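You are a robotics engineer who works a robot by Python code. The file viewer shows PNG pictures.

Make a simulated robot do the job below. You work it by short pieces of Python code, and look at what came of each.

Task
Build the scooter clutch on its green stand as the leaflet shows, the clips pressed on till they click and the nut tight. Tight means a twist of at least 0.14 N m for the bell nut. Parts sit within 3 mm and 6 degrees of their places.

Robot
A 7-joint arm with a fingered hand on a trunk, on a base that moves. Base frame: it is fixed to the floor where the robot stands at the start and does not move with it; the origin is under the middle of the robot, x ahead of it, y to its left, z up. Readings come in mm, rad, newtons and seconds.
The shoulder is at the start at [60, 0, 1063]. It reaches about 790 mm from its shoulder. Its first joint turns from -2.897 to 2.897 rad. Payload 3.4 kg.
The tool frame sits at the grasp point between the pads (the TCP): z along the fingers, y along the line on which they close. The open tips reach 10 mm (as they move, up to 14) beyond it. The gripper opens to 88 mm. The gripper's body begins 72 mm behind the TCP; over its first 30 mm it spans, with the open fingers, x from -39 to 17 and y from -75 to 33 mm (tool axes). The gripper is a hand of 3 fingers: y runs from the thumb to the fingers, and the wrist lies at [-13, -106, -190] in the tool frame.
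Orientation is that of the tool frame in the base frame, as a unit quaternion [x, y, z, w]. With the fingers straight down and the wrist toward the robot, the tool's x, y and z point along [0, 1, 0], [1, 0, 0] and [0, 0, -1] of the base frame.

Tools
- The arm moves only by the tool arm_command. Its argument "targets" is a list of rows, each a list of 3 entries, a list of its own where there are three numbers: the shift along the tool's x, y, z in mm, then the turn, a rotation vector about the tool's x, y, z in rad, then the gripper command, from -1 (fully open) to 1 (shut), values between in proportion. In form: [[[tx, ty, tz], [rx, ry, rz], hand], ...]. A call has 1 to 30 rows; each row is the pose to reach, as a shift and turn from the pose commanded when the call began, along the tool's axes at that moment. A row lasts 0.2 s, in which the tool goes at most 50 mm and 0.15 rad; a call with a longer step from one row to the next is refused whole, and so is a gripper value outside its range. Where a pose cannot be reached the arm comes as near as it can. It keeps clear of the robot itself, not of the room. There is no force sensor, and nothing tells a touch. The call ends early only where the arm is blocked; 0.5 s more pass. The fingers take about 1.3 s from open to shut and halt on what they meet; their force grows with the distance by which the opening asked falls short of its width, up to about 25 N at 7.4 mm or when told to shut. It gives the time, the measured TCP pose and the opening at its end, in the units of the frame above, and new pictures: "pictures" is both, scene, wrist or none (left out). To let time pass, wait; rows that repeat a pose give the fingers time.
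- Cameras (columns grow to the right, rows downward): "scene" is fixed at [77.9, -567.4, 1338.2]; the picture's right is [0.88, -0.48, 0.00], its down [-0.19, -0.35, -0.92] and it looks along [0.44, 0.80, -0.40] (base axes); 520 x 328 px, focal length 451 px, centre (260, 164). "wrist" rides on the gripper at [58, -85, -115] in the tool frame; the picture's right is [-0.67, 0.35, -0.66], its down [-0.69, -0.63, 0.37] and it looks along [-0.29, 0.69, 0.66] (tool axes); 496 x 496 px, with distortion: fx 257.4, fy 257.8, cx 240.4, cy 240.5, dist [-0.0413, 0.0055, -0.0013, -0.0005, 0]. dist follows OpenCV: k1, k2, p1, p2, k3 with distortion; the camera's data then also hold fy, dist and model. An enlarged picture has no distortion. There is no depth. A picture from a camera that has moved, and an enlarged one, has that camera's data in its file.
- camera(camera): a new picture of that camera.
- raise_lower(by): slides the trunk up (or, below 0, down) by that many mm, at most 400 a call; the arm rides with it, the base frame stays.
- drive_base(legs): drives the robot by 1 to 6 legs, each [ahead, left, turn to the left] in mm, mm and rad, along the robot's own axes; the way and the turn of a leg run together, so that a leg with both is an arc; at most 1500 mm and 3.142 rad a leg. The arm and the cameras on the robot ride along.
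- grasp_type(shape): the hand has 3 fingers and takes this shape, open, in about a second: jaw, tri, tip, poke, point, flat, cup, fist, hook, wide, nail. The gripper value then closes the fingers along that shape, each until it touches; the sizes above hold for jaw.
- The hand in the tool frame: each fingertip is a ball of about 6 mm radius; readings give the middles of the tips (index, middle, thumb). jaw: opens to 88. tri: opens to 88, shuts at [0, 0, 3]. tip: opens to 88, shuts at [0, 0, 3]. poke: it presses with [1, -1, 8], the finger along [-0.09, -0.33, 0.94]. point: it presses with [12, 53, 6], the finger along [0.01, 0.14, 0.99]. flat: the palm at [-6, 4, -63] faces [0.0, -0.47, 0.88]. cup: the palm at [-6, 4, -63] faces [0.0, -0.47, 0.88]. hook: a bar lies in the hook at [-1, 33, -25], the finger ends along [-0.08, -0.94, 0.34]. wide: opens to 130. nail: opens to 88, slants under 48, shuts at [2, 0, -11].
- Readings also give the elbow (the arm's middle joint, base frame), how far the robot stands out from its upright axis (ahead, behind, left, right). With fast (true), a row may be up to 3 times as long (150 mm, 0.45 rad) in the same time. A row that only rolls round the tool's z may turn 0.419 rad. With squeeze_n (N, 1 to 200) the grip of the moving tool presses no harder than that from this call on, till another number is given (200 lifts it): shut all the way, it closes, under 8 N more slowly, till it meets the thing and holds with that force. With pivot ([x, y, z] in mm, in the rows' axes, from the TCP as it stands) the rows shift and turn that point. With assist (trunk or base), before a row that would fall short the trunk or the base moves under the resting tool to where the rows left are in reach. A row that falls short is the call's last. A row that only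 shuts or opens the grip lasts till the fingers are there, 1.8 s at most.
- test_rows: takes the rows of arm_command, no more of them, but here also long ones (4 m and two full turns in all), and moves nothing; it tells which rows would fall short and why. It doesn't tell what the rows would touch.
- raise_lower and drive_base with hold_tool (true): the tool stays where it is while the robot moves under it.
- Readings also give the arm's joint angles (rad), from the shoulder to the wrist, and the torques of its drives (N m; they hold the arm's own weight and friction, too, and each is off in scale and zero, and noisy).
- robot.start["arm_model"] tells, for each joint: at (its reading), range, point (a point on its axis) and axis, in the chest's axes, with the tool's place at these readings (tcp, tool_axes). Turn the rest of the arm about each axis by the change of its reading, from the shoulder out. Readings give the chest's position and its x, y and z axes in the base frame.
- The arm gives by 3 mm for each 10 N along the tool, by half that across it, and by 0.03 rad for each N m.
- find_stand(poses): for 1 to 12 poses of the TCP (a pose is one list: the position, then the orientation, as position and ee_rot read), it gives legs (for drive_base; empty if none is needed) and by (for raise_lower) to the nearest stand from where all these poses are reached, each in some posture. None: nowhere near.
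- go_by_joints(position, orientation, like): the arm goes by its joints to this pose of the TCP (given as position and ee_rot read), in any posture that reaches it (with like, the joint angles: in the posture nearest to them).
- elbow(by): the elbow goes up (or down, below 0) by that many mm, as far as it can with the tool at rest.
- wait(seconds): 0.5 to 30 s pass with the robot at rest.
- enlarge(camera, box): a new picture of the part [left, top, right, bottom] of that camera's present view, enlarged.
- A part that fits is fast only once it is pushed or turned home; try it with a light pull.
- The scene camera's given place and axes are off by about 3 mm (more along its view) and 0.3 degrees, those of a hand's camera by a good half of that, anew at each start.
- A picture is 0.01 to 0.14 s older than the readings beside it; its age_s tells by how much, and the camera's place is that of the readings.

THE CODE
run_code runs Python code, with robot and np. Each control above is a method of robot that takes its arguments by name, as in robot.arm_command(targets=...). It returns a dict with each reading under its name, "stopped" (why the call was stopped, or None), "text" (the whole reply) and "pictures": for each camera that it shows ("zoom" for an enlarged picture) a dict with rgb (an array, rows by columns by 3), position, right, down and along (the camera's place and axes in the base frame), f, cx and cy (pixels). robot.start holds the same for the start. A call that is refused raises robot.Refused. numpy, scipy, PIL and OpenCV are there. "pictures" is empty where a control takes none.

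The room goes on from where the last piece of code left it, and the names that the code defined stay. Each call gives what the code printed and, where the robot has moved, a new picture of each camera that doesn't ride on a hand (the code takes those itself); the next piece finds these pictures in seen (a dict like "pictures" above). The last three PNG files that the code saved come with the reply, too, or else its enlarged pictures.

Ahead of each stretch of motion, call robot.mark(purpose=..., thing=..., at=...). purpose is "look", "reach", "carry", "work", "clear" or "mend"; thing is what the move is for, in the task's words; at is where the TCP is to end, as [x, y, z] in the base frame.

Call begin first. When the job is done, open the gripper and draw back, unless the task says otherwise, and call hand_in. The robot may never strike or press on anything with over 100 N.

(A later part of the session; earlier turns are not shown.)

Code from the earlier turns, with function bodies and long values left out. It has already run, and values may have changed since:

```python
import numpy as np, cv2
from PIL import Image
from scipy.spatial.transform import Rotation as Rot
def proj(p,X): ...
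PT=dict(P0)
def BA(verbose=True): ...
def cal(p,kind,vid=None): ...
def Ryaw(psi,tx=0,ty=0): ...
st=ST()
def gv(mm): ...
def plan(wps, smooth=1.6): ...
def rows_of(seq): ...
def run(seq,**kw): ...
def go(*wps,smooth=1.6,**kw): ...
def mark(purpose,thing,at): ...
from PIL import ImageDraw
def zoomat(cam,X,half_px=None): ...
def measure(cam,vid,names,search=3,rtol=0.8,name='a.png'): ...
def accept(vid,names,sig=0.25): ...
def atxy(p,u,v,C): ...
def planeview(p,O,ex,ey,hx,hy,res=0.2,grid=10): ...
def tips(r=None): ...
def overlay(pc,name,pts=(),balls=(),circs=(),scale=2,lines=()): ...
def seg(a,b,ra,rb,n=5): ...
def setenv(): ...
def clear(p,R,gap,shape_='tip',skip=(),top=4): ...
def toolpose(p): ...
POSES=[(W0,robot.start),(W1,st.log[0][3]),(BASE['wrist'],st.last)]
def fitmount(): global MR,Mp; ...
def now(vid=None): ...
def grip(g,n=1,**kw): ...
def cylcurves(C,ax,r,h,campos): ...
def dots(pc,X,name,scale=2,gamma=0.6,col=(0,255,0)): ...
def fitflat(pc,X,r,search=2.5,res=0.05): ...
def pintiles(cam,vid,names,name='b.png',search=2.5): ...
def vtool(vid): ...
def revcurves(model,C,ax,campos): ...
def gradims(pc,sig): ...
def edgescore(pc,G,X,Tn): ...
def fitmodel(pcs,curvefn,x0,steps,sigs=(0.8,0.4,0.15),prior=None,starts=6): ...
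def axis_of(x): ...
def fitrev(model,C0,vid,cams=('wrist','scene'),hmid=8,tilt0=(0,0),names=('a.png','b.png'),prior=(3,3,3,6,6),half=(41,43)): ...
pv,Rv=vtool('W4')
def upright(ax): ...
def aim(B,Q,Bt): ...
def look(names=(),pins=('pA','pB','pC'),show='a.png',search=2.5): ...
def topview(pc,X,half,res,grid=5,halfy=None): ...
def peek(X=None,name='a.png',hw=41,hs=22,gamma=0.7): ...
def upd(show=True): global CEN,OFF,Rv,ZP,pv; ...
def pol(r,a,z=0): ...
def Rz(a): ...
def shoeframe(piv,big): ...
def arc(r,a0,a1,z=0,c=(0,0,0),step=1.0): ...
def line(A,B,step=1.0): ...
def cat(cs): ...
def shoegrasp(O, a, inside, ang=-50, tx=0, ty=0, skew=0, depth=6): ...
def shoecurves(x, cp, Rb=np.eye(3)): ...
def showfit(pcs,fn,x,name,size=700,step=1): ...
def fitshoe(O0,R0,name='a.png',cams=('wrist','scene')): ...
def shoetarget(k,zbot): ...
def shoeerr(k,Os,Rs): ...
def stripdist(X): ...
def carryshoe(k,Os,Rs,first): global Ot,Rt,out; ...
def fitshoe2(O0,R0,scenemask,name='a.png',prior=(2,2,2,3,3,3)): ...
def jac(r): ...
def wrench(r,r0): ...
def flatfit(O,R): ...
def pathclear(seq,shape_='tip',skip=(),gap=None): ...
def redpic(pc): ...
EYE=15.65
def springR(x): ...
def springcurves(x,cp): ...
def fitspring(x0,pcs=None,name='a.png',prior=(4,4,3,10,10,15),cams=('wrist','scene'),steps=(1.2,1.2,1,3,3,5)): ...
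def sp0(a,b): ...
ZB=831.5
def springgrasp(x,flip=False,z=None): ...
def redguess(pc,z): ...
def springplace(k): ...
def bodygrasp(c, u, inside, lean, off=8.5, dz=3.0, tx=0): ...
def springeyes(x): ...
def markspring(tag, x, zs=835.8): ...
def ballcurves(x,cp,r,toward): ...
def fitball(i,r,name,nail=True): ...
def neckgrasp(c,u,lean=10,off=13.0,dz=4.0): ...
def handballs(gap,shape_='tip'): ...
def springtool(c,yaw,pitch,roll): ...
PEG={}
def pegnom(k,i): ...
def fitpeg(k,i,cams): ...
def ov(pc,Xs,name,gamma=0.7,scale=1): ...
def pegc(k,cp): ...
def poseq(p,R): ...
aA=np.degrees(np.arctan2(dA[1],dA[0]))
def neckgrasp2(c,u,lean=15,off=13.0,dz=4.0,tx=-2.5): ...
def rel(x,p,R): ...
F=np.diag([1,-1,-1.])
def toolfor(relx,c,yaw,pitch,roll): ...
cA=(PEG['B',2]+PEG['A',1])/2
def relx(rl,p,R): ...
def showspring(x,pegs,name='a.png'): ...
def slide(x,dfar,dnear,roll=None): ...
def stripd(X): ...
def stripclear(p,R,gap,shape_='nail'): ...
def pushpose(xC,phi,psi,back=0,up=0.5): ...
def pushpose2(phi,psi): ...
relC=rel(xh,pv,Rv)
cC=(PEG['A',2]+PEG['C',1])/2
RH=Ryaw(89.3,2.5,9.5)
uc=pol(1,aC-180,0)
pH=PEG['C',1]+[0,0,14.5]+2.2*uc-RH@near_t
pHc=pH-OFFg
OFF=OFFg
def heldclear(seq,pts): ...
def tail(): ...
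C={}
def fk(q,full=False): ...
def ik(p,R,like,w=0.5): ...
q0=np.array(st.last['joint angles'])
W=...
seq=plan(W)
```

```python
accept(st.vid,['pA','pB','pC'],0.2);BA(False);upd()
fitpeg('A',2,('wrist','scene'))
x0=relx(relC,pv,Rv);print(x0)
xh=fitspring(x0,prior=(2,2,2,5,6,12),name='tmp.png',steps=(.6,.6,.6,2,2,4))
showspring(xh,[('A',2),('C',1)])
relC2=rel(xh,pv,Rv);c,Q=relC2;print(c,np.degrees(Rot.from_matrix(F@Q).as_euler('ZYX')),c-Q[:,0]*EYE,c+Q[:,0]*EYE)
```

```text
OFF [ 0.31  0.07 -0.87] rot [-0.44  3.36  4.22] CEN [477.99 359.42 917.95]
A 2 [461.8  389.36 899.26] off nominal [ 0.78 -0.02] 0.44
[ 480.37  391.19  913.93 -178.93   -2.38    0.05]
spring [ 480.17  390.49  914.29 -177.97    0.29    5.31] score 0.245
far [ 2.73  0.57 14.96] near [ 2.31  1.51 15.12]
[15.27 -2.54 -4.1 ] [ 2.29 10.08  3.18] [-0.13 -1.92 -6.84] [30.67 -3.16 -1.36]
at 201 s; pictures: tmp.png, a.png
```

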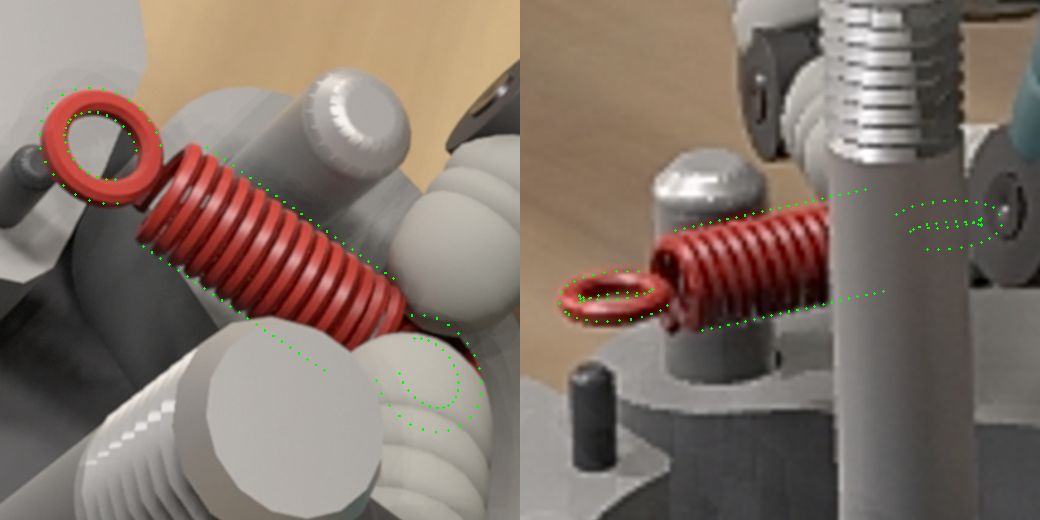

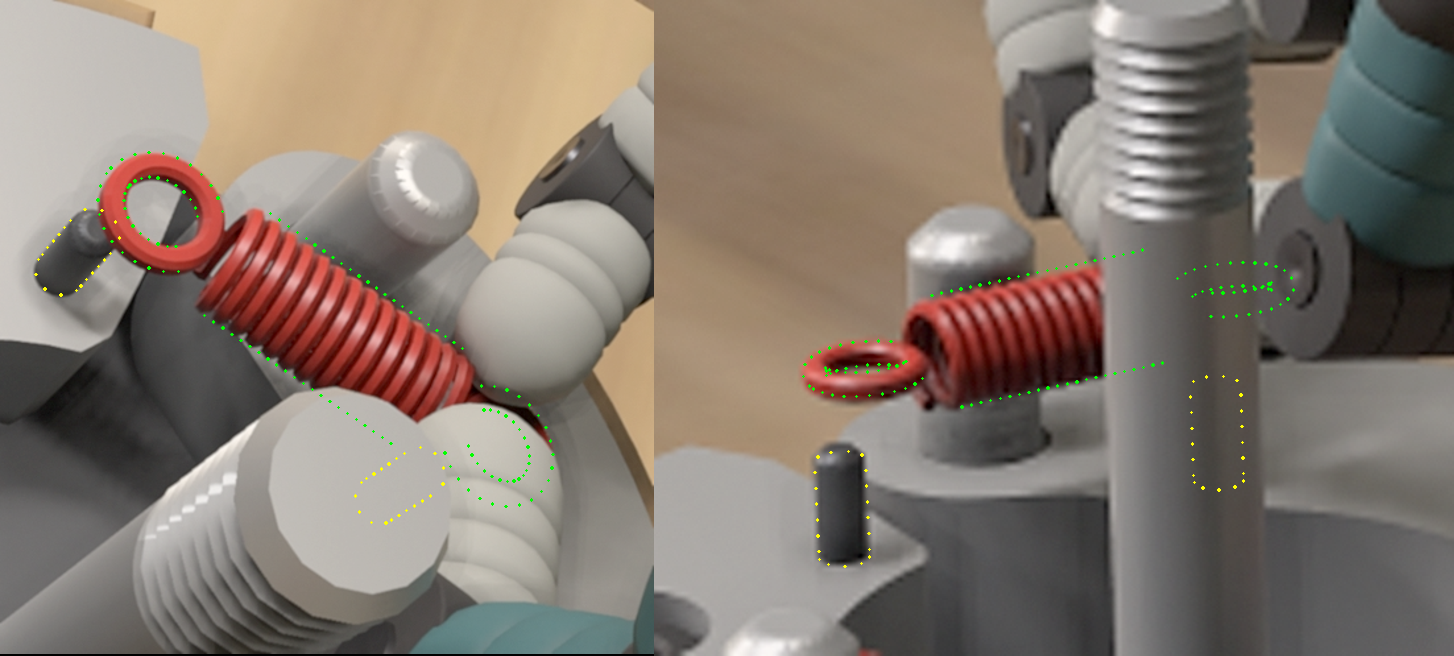

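```python
xs=slide(xh,0.0,0.8);f,nr=springeyes(xs);print(f-PEG['A',2],nr-PEG['C',1])
dC=PEG['A',2]-PEG['C',1];aC=np.degrees(np.arctan2(dC[1],dC[0]))%360;cC=(PEG['A',2]+PEG['C',1])/2
Q=Rz(aC-xs[3]%360);print(aC-xs[3]%360)
p1,R1=aim(xs[:3]-OFF,Q,cC+[0.3,0,13]-OFF);p2=p1+[0,0,-6.3]
print(p1-st.p,clear(p2+OFF,R1,3.5,'nail',top=3))
mark('carry','red spring',p2+OFF)
r=go(dict(p=p1,R=R1,v=2.5),dict(p=p2,v=2.5),smooth=1.0,squeeze_n=5)
peek(cC+[0,0,7],'a.png',hw=55,hs=18)
```

```text
len 31.591520401898478 ray [ 0.33  0.65 -1.  ]
[ 2.87  0.58 14.95] [ 2.43  2.02 14.32]
-2.6381998611956305
[-2.28 -1.96 -1.64] [(-1.0, 'thumb', 'shaft'), (0.5, 'index', 'pC'), (15.1, 'middle', 'pC')]
t 202.4 pos [493.0, 390.3, 901.6] err [ 1.05 -0.35  1.09] rot err mrad [-1.22  1.21  0.13] gap 3.5 stopped None
  tips [[2.6, 6.1, -9.4], [-7.8, -2.4, -48.3], [2.1, -10.5, -11.3]] q [-0.426, 1.103, 0.3, 0.799, 0.358, 1.054, -1.07] tq [-0.01, -14.92, 1.77, -4.72, 0.38, -0.14, 0.02]
at 202 s; pictures: scene, a.png
```

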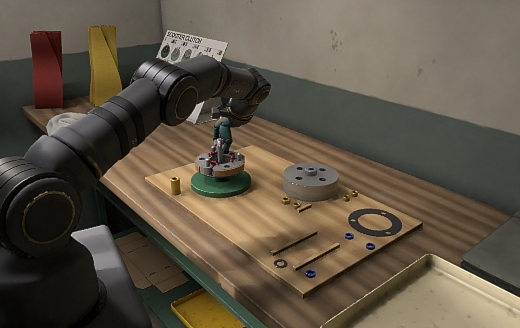

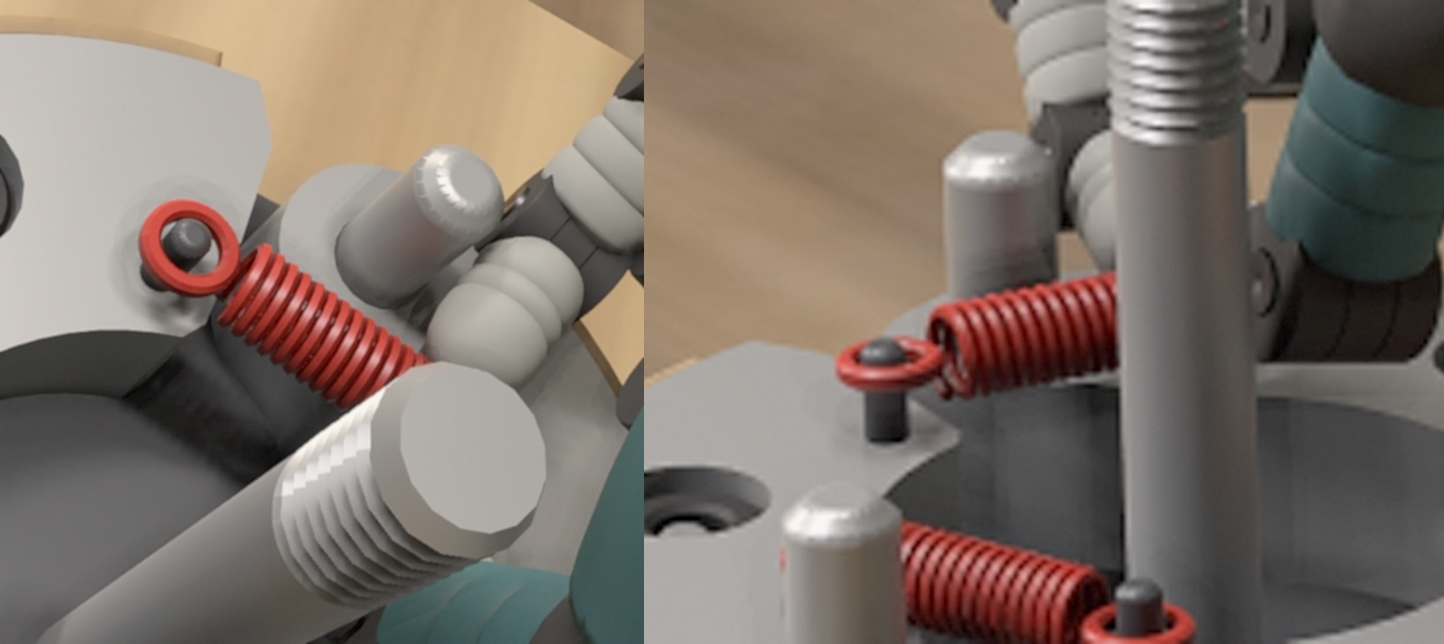

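```python
look([],show=None);accept(st.vid,['pA','pB','pC'],0.2);BA(False);upd()
x0=relx(rel(xs,*vtool('W45')),pv,Rv);print(x0)
xh2=fitspring(x0,prior=(1,1,1,3,3,8),name='tmp.png',steps=(.4,.4,.4,1,1,3))
showspring(xh2,[('A',2),('C',1)]);showspring(x0,[('A',2),('C',1)],'b.png')
print(clear(pv,Rv,3.5,'nail',top=3))
```

```text
W46 {'pA': [1.4, -0.7], 'pB': [0.4, -0.3], 'pC': [0.9, -1.3]}
OFF [ 0.48 -0.42 -0.92] rot [-2.09  1.06  0.26] CEN [478.03 359.44 917.86]
[ 478.04  389.03  905.91 -179.92   -1.03    5.41]
spring [ 477.92  388.43  906.58 -181.33    0.44    7.2 ] score 0.239
far [ 0.47 -0.57  7.2 ] near [ 0.07 -1.47  7.44]
far [ 0.59 -0.35  6.94] near [ 0.18 -0.48  6.38]
[(-1.0, 'thumb', 'shaft'), (0.6, 'index', 'pC'), (15.3, 'middle', 'pC')]
at 202 s; pictures: tmp.png, a.png, b.png
```

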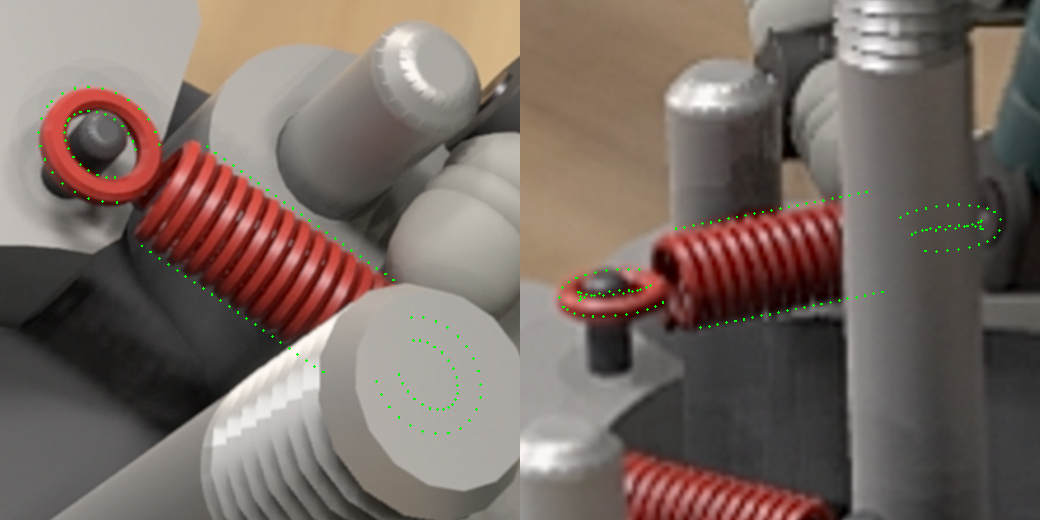

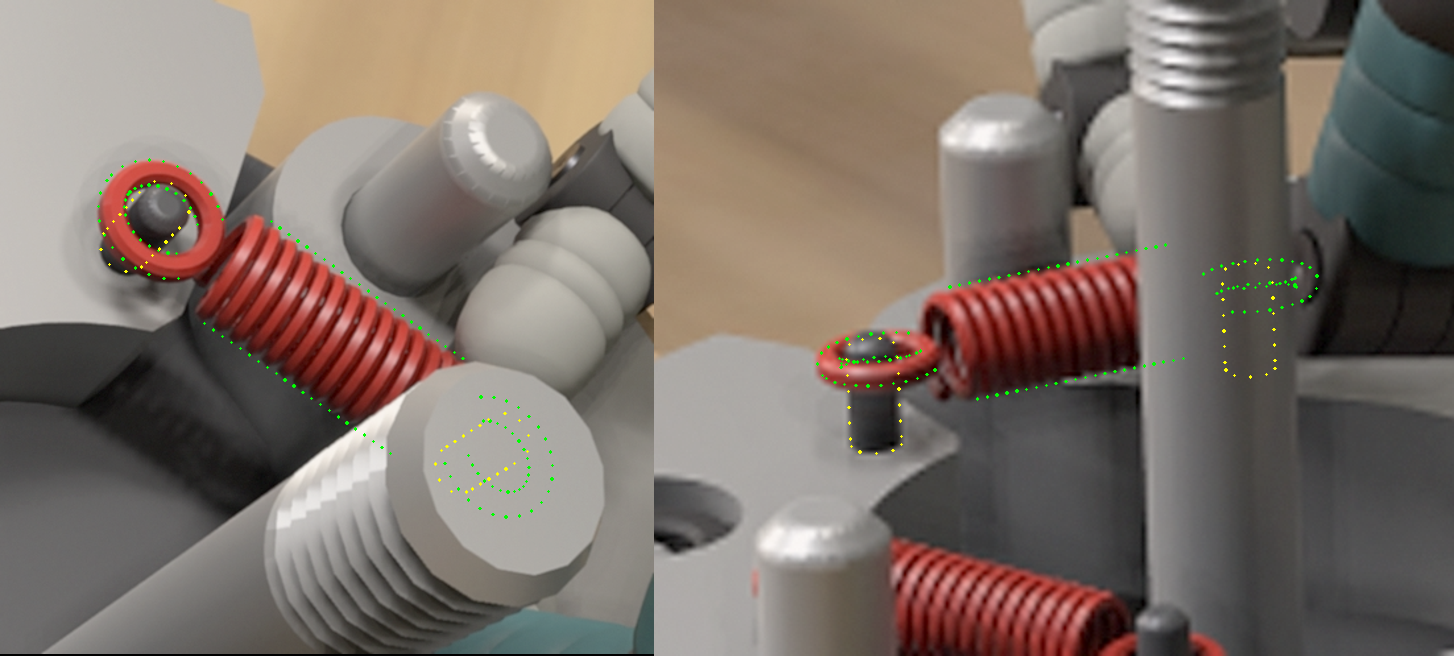

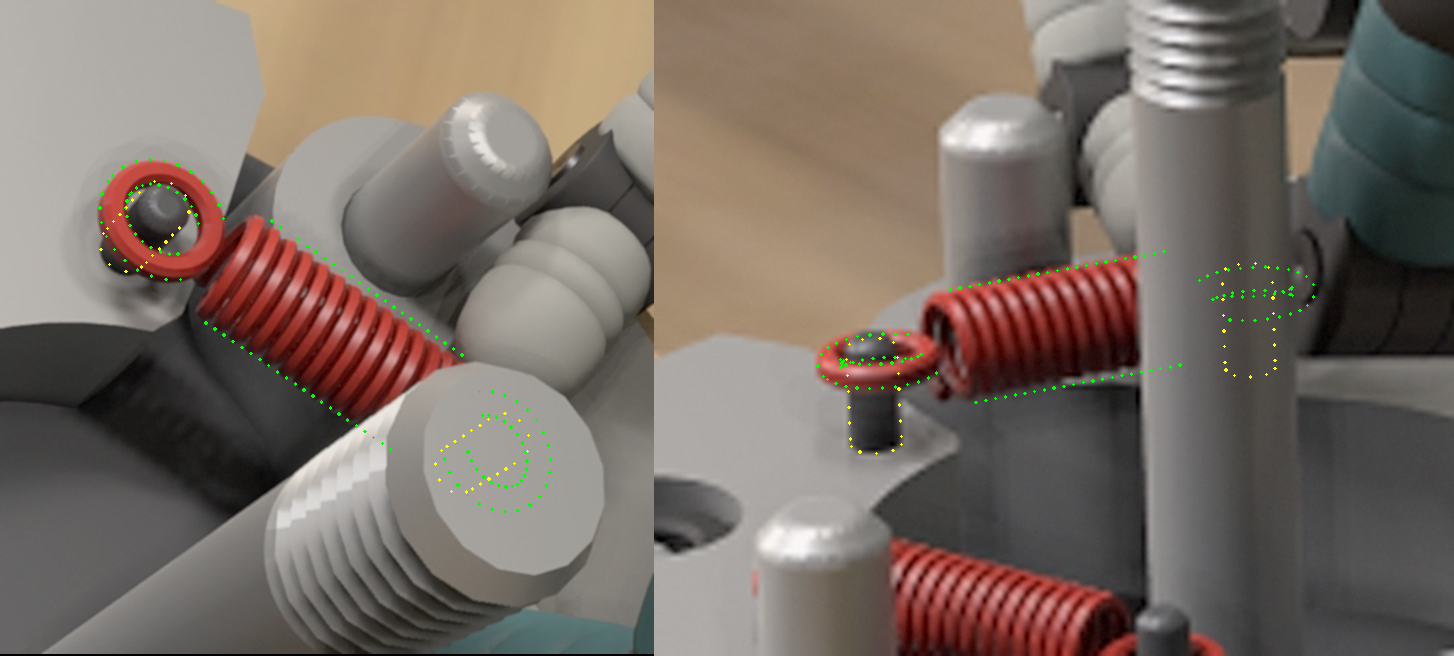

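```python
p1=st.p+[0,0.4,-1.0]; p2=p1+[1.2,0.5,0]
mark('clear','red spring',p2+OFF)
r=run([(p1,st.R,1),(p1+[0.4,0.2,0],st.R,0.86),(p2,st.R,gv(12)),(p2,st.R,gv(12))],squeeze_n=5)
peek(cC+[0,0,7],'a.png',hw=55,hs=18)
```

```text
t 203.9 pos [493.2, 389.1, 898.8] err [ 0.05 -2.45 -0.71] rot err mrad [-1.22  1.21  0.13] gap 11.7 stopped None
  tips [[2.4, 11.8, -9.5], [-7.2, -3.5, -39.5], [1.5, -12.3, -11.0]] q [-0.428, 1.114, 0.298, 0.785, 0.358, 1.058, -1.07] tq [0.07, -14.61, 1.65, -5.01, 0.36, -0.05, 0.05]
at 204 s; pictures: scene, a.png
```

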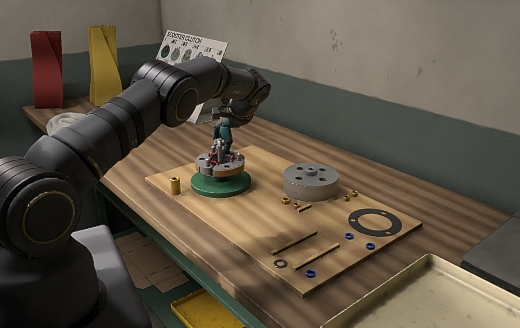

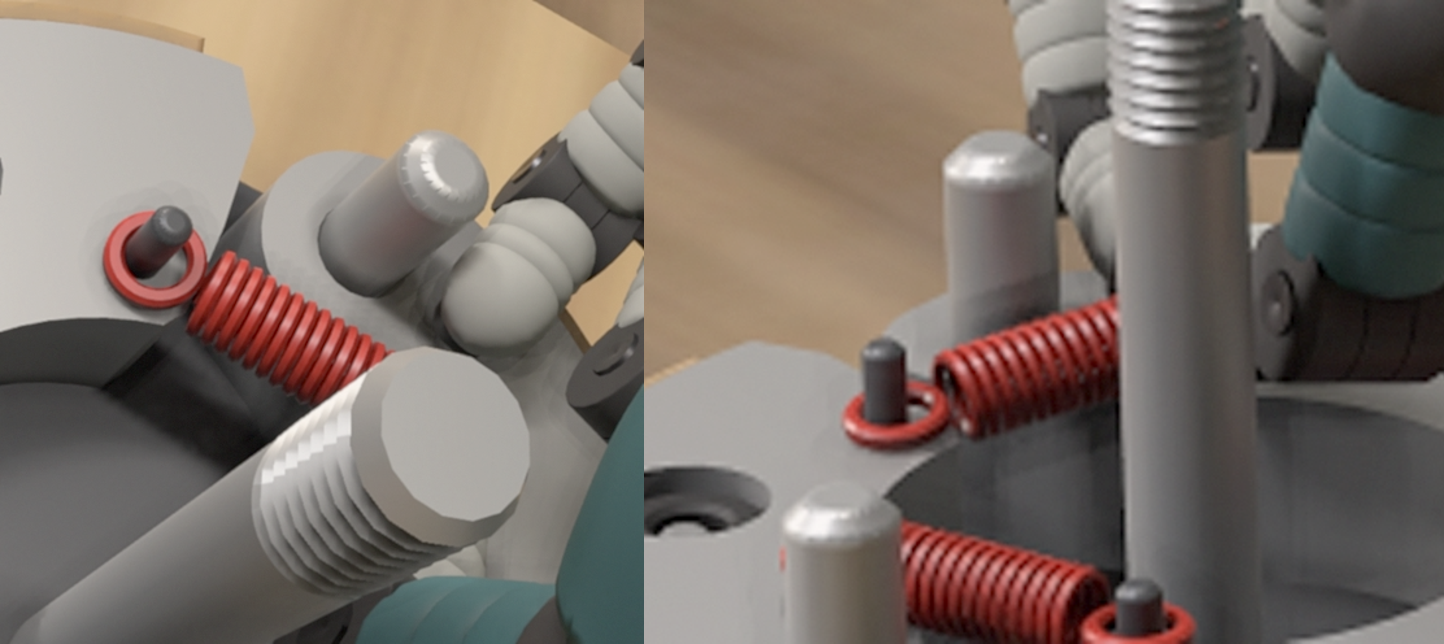

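```python
look([],show=None);accept(st.vid,['pA','pB','pC'],0.2);BA(False);upd()
x0=np.r_[cC+[0.8,-1,3.5],180,9,0]
xh3=fitspring(x0,prior=(2,2,2,5,6,12),name='tmp.png',steps=(.6,.6,.6,2,2,4))
showspring(xh3,[('A',2),('C',1)])
xa=fitspring(np.r_[cA+[0,0,4.5],aA+180,0,0],prior=(2,2,2,5,6,12),name='b.png',steps=(.6,.6,.6,2,2,4));print([e-PEG[k] for e,k in zip(springeyes(xa),[('A',1),('B',2)])])
print(pv,[pv+Rv@np.array(t)-PEG['C',1] for t in st.last['fingertips']])
```

```text
W47 {'pA': [-0.8, -0.8], 'pB': [-1.1, -0.6], 'pC': [-0.8, -0.8]}
OFF [ 0.13 -0.89 -0.97] rot [-1.81  2.84 -0.97] CEN [478.   359.4  917.94]
spring [478.34 388.39 903.56 178.11   7.25  -1.82] score 0.205
far [ 1.02 -0.45  2.33] near [ 0.35 -1.65  6.28]
spring [451.84 343.88 904.13 120.75  -0.25   1.85] score 0.352
[array([0.36, 0.18, 4.95]), array([-0.44, -0.11,  4.81])]
[493.28 390.66 898.54] [array([-0.31, 13.38,  8.51]), array([13.39, -1.41, 37.14]), array([ -0.5 , -10.66,  10.93])]
at 204 s; pictures: tmp.png, a.png, b.png
```

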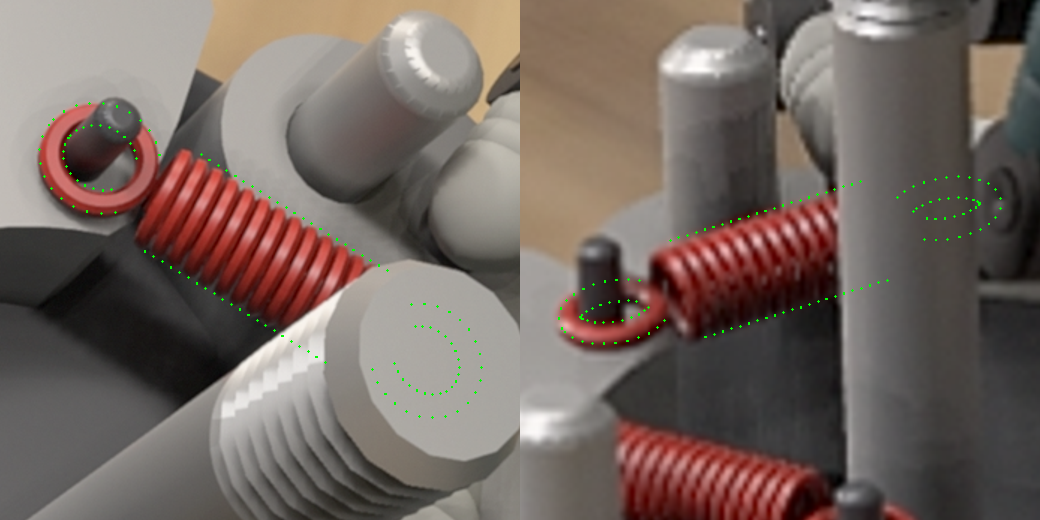

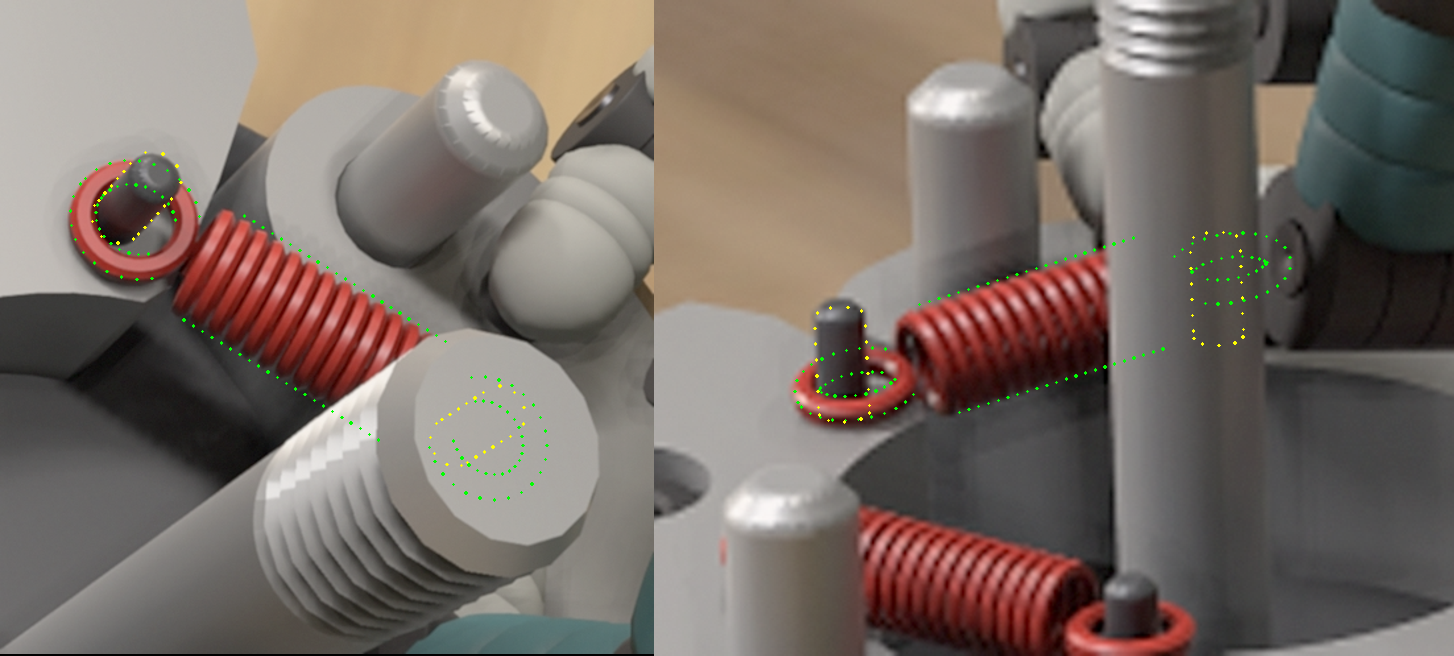

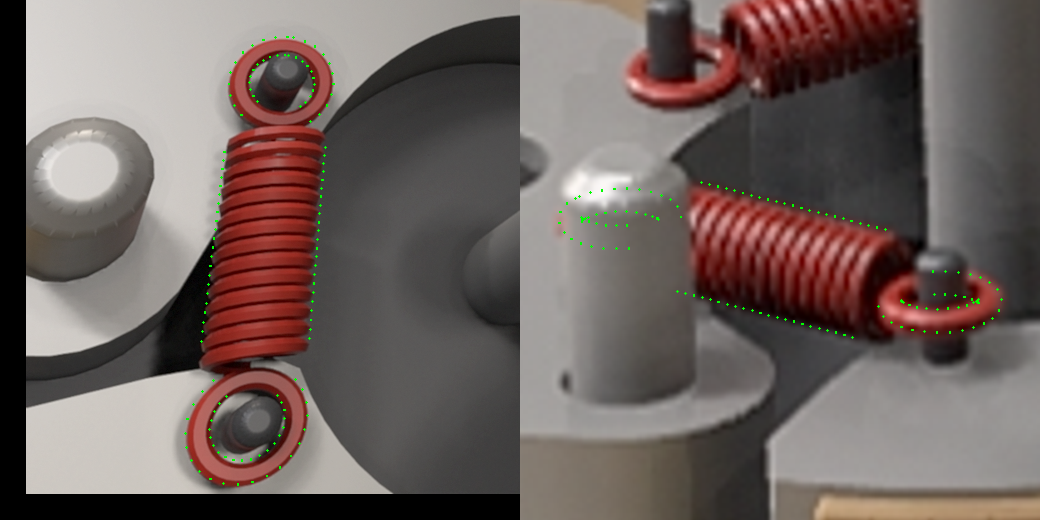

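```python
def plane(pc,C,ang,half=14,sc=24,pts=()):
    n_=int(2*half*sc);a=(np.arange(n_)+.5)/sc-half;X=C+(Rz(ang)@np.stack([np.tile(a,n_),-np.repeat(a,n_),np.zeros(n_*n_)])).T
    uv=proj(pc,X).astype(np.float32)-.5;im=cv2.remap(pc['rgb'],uv[:,0].reshape(n_,n_),uv[:,1].reshape(n_,n_),cv2.INTER_CUBIC)
    im=Image.fromarray((255*(im/255.)**0.7).astype(np.uint8));d=ImageDraw.Draw(im)
    for gx in range(-int(half),int(half)+1,2):
        for gy in range(-int(half),int(half)+1,2):
            u,v=(gx+half)*sc,(half-gy)*sc;d.ellipse([u-1.5,v-1.5,u+1.5,v+1.5],fill=(0,255,0) if gx and gy else (255,255,0))
    return im
ims=[]
for k,ang in((('A',2),aC-180),(('B',2),aA+180)):
    pc=cal(zoomat('wrist',PEG[k],41),'wrist',st.vid);ims.append(plane(pc,PEG[k],ang))
im=Image.new('RGB',(1344,672));im.paste(ims[0],(0,0));im.paste(ims[1],(672,0));im.save('a.png')
cB=(PEG['C',2]+PEG['B',1])/2;dB=PEG['C',2]-PEG['B',1];aB=np.degrees(np.arctan2(dB[1],dB[0]))
xb=fitspring(np.r_[cB+[0,0,4.5],aB,0,0],prior=(2,2,2,5,6,12),name='b.png',steps=(.6,.6,.6,2,2,4));print([Rz(aB).T@(e-PEG[k]) for e,k in zip(springeyes(xb),[('C',2),('B',1)])])
```

```text
spring [504.14 344.84 904.13  59.26   0.51  -3.15] score 0.328
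[array([-0.24,  0.53,  4.74]), array([-0.41,  0.53,  5.02])]
at 204 s; pictures: a.png, b.png
```

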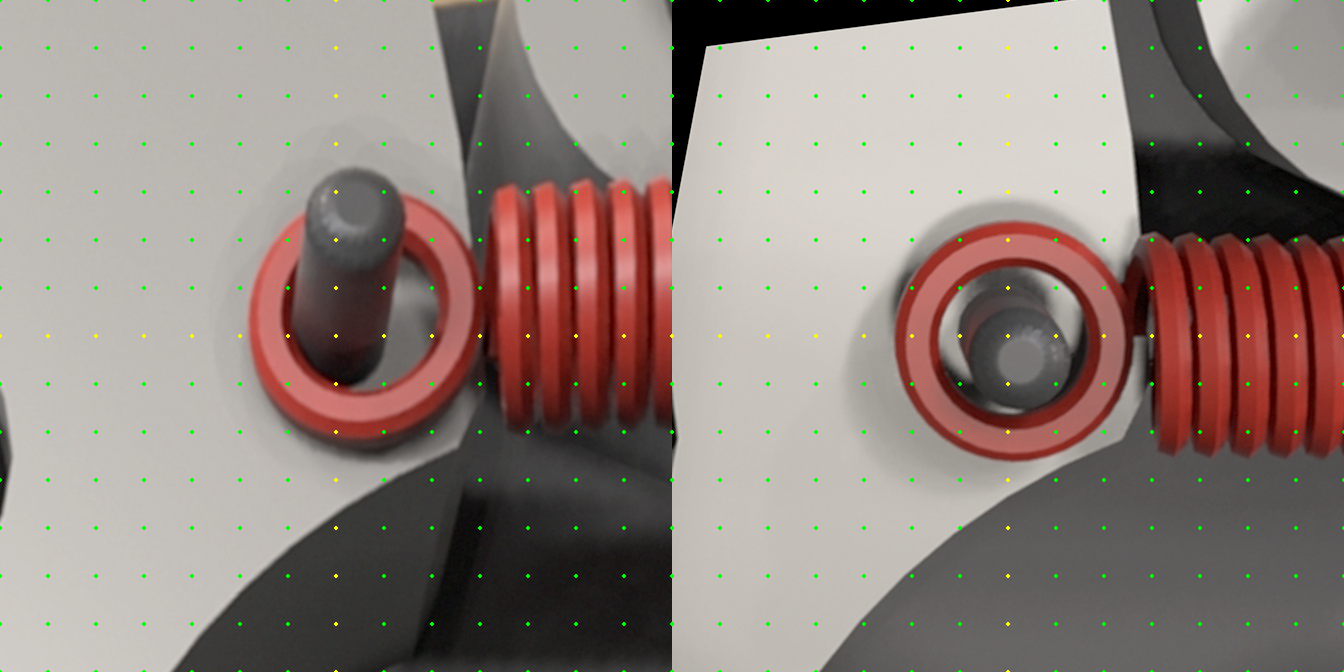

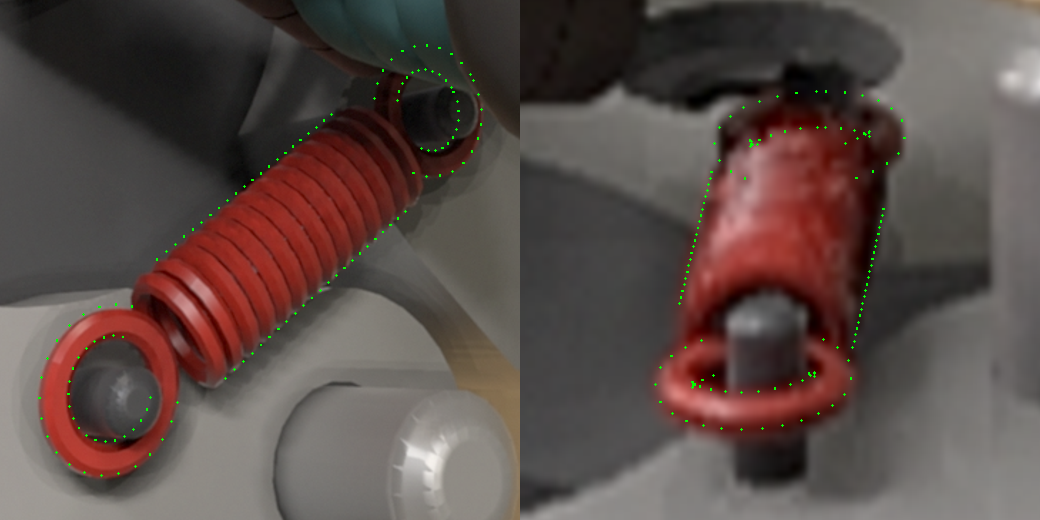

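```python
Pp=np.array([2.3,-2.2,-10.4]);B=st.p+st.R@Pp
psi=np.degrees(np.arctan2(st.R[1,1],st.R[0,1]));Rn=Ryaw(psi+1,-1,9.5);pn=B-Rn@Pp+[0,0,-0.2]
mark('mend','red spring',pn+OFF)
r=run([(pn,Rn,st.g)],squeeze_n=5);r=grip(1,squeeze_n=5)
peek(cC+[0,0,7],'a.png',hw=55,hs=18)
```

```text
t 204.7 pos [492.4, 390.0, 898.1] err [-0.75 -2.21 -1.33] rot err mrad [-4.35  2.86  1.45] gap 11.8 stopped None
  tips [[2.4, 11.8, -9.5], [-7.1, -3.2, -40.1], [1.5, -12.3, -11.0]] q [-0.387, 1.103, 0.34, 0.833, 0.391, 1.025, -1.14] tq [0.52, -14.82, 2.05, -4.6, 0.44, -0.11, 0.02]
t 205.9 pos [492.4, 390.0, 898.2] err [-0.75 -2.21 -1.23] rot err mrad [-4.35  2.86  1.45] gap 5.0 stopped None
  tips [[3.5, 7.5, -10.3], [-7.0, -3.5, -44.3], [2.9, -10.5, -12.0]] q [-0.387, 1.103, 0.34, 0.833, 0.391, 1.025, -1.14] tq [0.21, -14.41, 1.85, -4.78, 0.35, -0.06, 0.06]
at 206 s; pictures: scene, a.png
```

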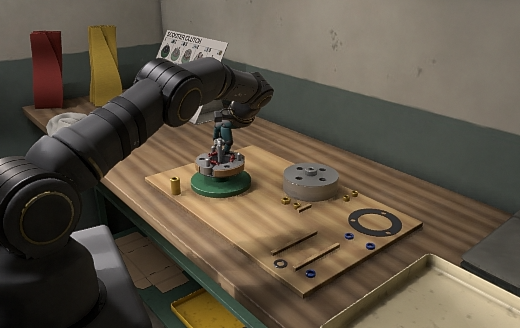

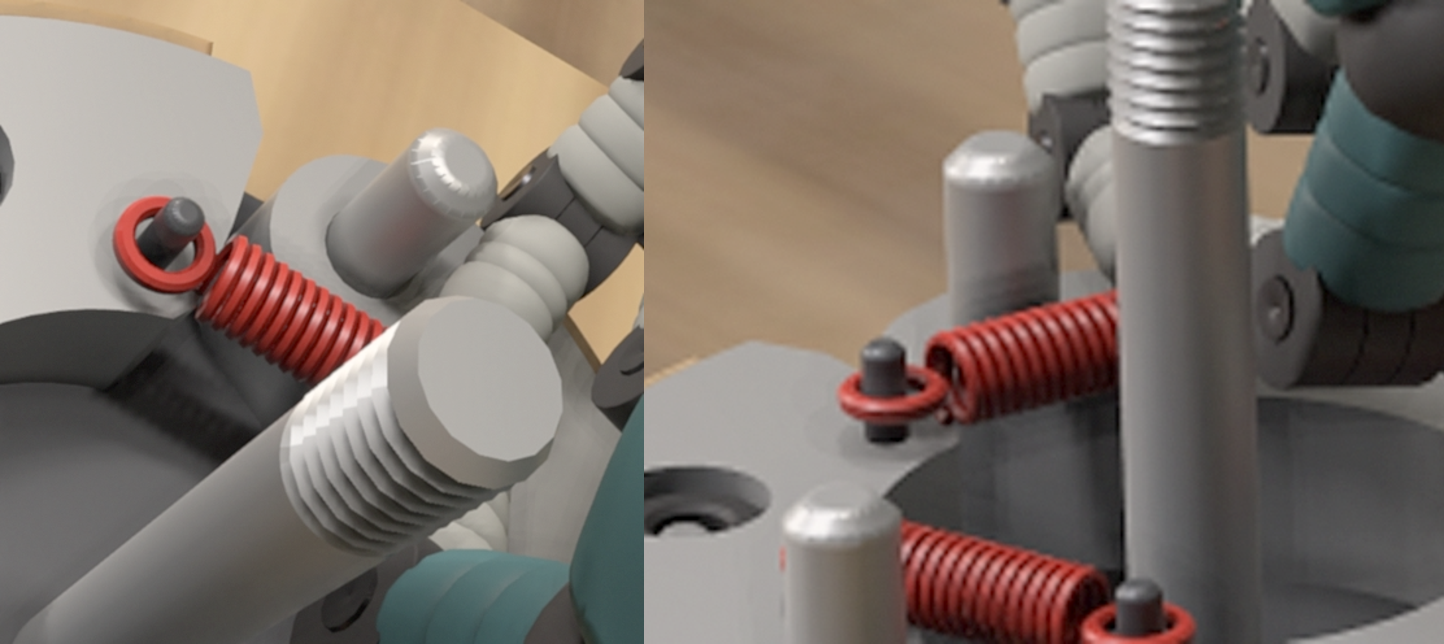

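```python
r=run([(st.p+[-0.4,0.2,0.6],st.R,1),(st.p+[-1.3,0.4,0.5],st.R,1)],squeeze_n=5)
look([],show=None);accept(st.vid,['pA','pB'],0.2);accept(st.vid,['pC'],0.4);BA(False);upd()
xh3=fitspring(np.r_[cC+[0,0,5],180,0,0],prior=(2,2,2,5,6,12),name='tmp.png',steps=(.6,.6,.6,2,2,4))
showspring(xh3,[('A',2),('C',1)])
```

```text
t 206.8 pos [493.0, 391.9, 898.4] err [ 1.15 -0.71 -1.53] rot err mrad [-4.35  2.86  1.45] gap 4.9 stopped None
  tips [[3.5, 7.5, -10.3], [-6.9, -1.2, -47.9], [2.9, -10.5, -12.0]] q [-0.387, 1.1, 0.34, 0.838, 0.391, 1.021, -1.14] tq [0.02, -14.64, 2.02, -4.46, 0.4, 0.0, 0.07]
W48 {'pA': [-0.8, 1.1], 'pB': [-0.9, 1.3], 'pC': [-0.8, 1.1]}
OFF [ 0.77 -0.85 -1.07] rot [-7.61  3.8   1.41] CEN [477.97 359.42 917.97]
spring [476.87 388.74 904.73 183.56   1.77   6.02] score 0.224
far [-0.54 -1.59  4.99] near [-1.01  0.18  5.96]
at 207 s; pictures: scene, tmp.png, a.png
```

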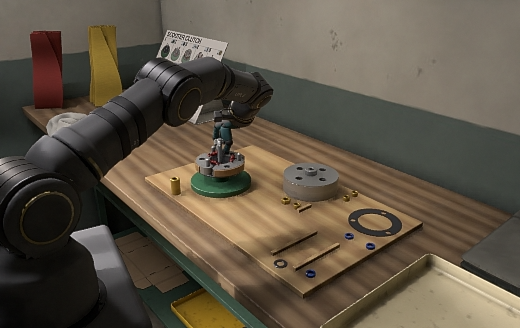

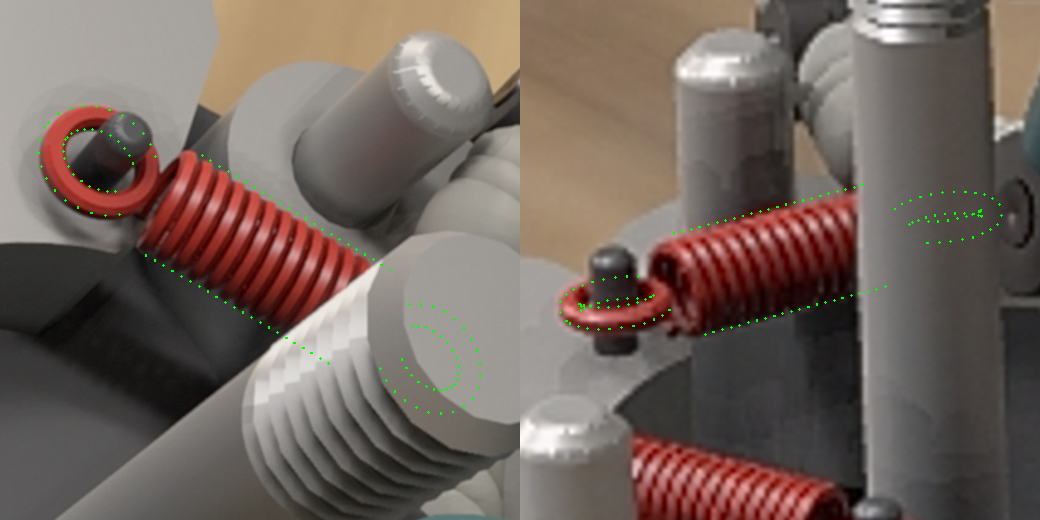

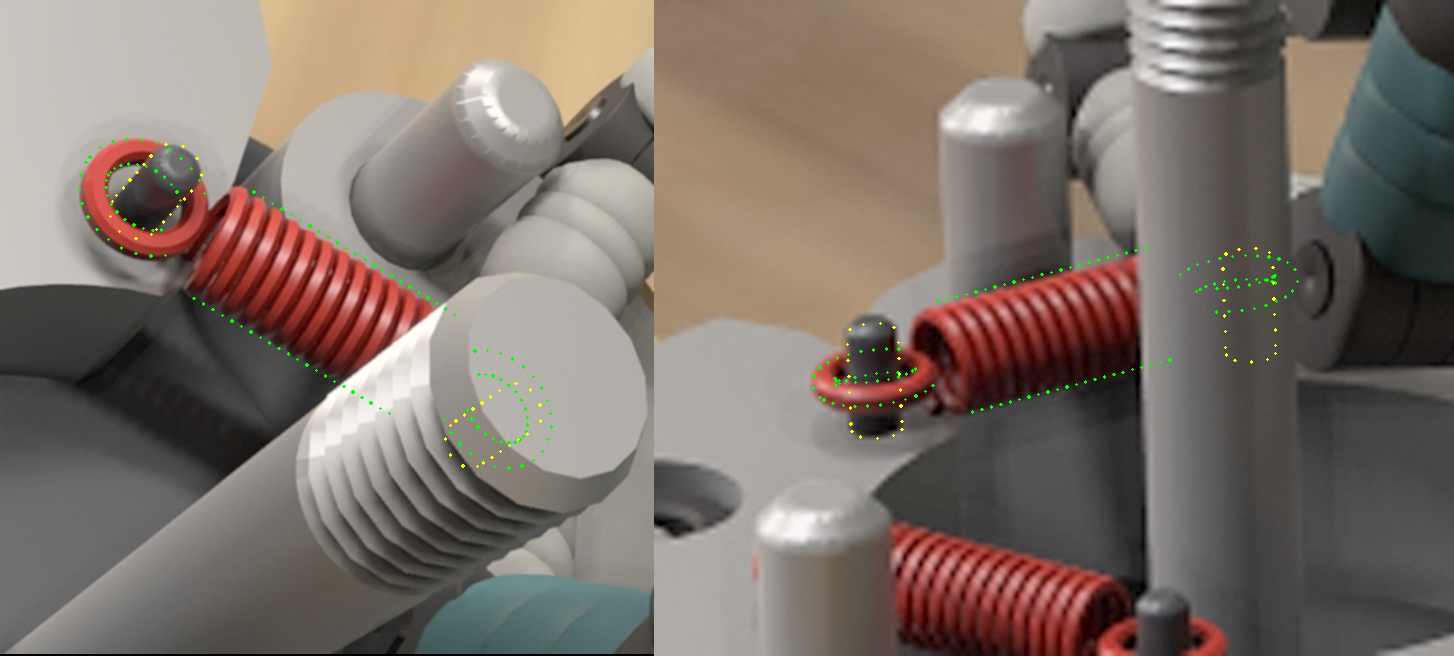

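```python
p1=st.p+[0,0,-0.6]
mark('clear','red spring',p1+OFF)
r=run([(p1,st.R,1),(p1,st.R,0.84),(p1,st.R,gv(14)),(p1,st.R,gv(14))],squeeze_n=5)
look([],show=None);accept(st.vid,['pA','pB'],0.2);accept(st.vid,['pC'],0.4);BA(False);upd()
xh3=fitspring(np.r_[cC+[0,0,5],180,0,0],prior=(2,2,2,5,6,12),name='tmp.png',steps=(.6,.6,.6,2,2,4))
showspring(xh3,[('A',2),('C',1)])
print(pv,[pv+Rv@np.array(t)-PEG['C',1] for t in st.last['fingertips']])
```

```text
t 208.2 pos [492.8, 392.0, 898.5] err [ 0.95 -0.61 -0.83] rot err mrad [-4.35  2.86  1.45] gap 14.1 stopped None
  tips [[1.8, 12.7, -10.4], [-6.9, -2.9, -40.1], [1.8, -14.2, -11.8]] q [-0.387, 1.098, 0.34, 0.84, 0.391, 1.021, -1.14] tq [0.15, -14.16, 1.83, -4.82, 0.41, -0.04, 0.08]
W49 {'pA': [-0.7, 1.0], 'pB': [-0.8, 1.2], 'pC': [-0.7, 1.0]}
OFF [ 0.46 -0.72 -0.34] rot [-7.43  3.8   1.75] CEN [477.94 359.45 917.99]
spring [476.86 388.87 904.39 183.5    0.38   6.88] score 0.224
far [-0.57 -1.44  5.03] near [-1.02  0.3   5.24]
[492.31 391.88 898.99] [array([-0.75, 14.94, 10.41]), array([12.24, -1.42, 38.07]), array([ -1.51, -11.96,  11.53])]
at 208 s; pictures: scene, tmp.png, a.png
```

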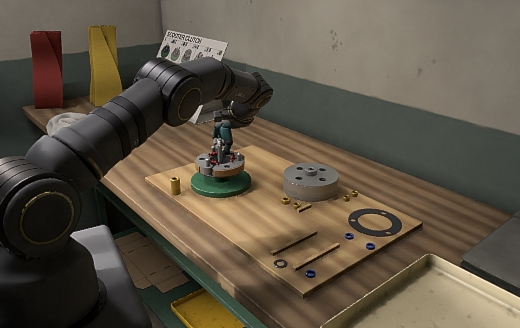

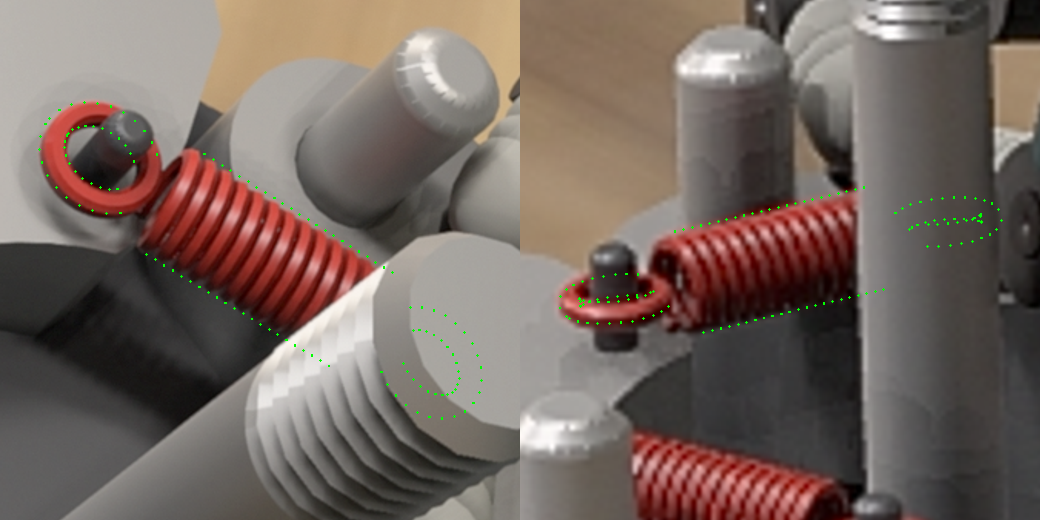

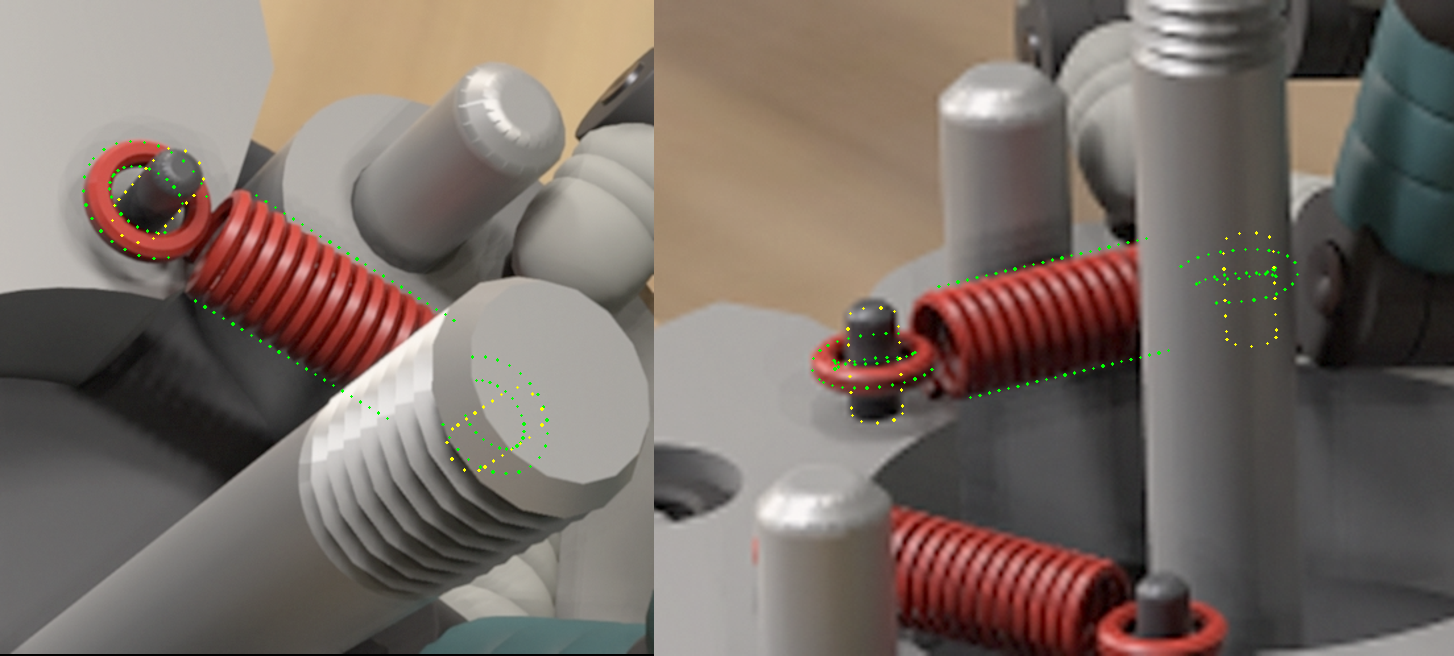

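```python
for nme,psis in(('sp1',(20,30,45)),('sp2',(-20,0,15,30,50)),('sp3',(-20,0,15,30,50))):
    for psi in psis:
        R=Ryaw(psi);p=np.r_[PT[nme][:2],ZB+11]-R@np.array([-2,-1,0]);q,e=ik(p,R,np.array([-0.2,0.9,0,1.0,0.3,0.4,-0.4]),w=0.05)
        print(nme,psi,np.round(q,2),'%.1f'%e,clear(p,R,28,'jaw',top=1))
i=[k for k,(b,r_) in enumerate(POSES)];print(len(POSES))
b=cal(POSES[-12][0],'wrist','W38');print(b['position'])
planeview(b,[585,175,839.2],[1,0,0],[0,-1,0],50,50,res=0.14).save('a.png')
```

```text
sp1 20 [-0.29  0.74 -0.01  1.63  0.32  0.13 -0.37] 0.0 [(-4.0, 'index', 'bell')]
sp1 30 [-0.07  0.77  0.23  1.6   0.26  0.17 -0.58] 0.0 [(-3.8, 'index', 'bell')]
sp1 45 [ 0.13  0.86  0.44  1.52  0.23  0.31 -0.91] 0.0 [(-3.2, 'middle', 'bell')]
sp2 -20 [-0.48  1.34 -0.54  0.6   0.1   0.75  0.77] 0.0 [(2.8, 'thumb', 'bell')]
sp2 0 [-0.4   1.22 -0.36  0.79  0.23  0.54  0.22] 0.0 [(13.4, 'thumb', 'bell')]
sp2 15 [-0.25  1.2  -0.13  0.79  0.26  0.52 -0.2 ] 0.0 [(21.7, 'thumb', 'bell')]
sp2 30 [-0.13  1.26  0.06  0.67  0.3   0.63 -0.58] 0.0 [(19.2, 'index', 'bell')]
sp2 50 [-0.11  1.49 -0.08  0.24  0.61  0.97 -0.98] 8.2 [(8.6, 'index', 'bell')]
sp3 -20 [-0.4   1.54 -0.82  0.24  0.4   0.88  0.75] 19.8 [(6.5, 'thumb', 'bell')]
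sp3 0 [-0.33  1.52 -0.64  0.24  0.49  0.78  0.26] 9.3 [(14.6, 'thumb', 'bell')]
sp3 15 [-0.25  1.51 -0.4   0.24  0.49  0.76 -0.14] 9.4 [(22.4, 'thumb', 'bell')]
sp3 30 [-0.19  1.5  -0.26  0.24  0.58  0.8  -0.54] 16.5 [(31.1, 'thumb', 'bell')]
sp3 50 [-0.11  1.5   0.02  0.24  0.51  0.91 -0.97] 35.0 [(27.9, 'index', 'bell')]
50
[577.5  165.13 960.26]
at 208 s; pictures: a.png
```

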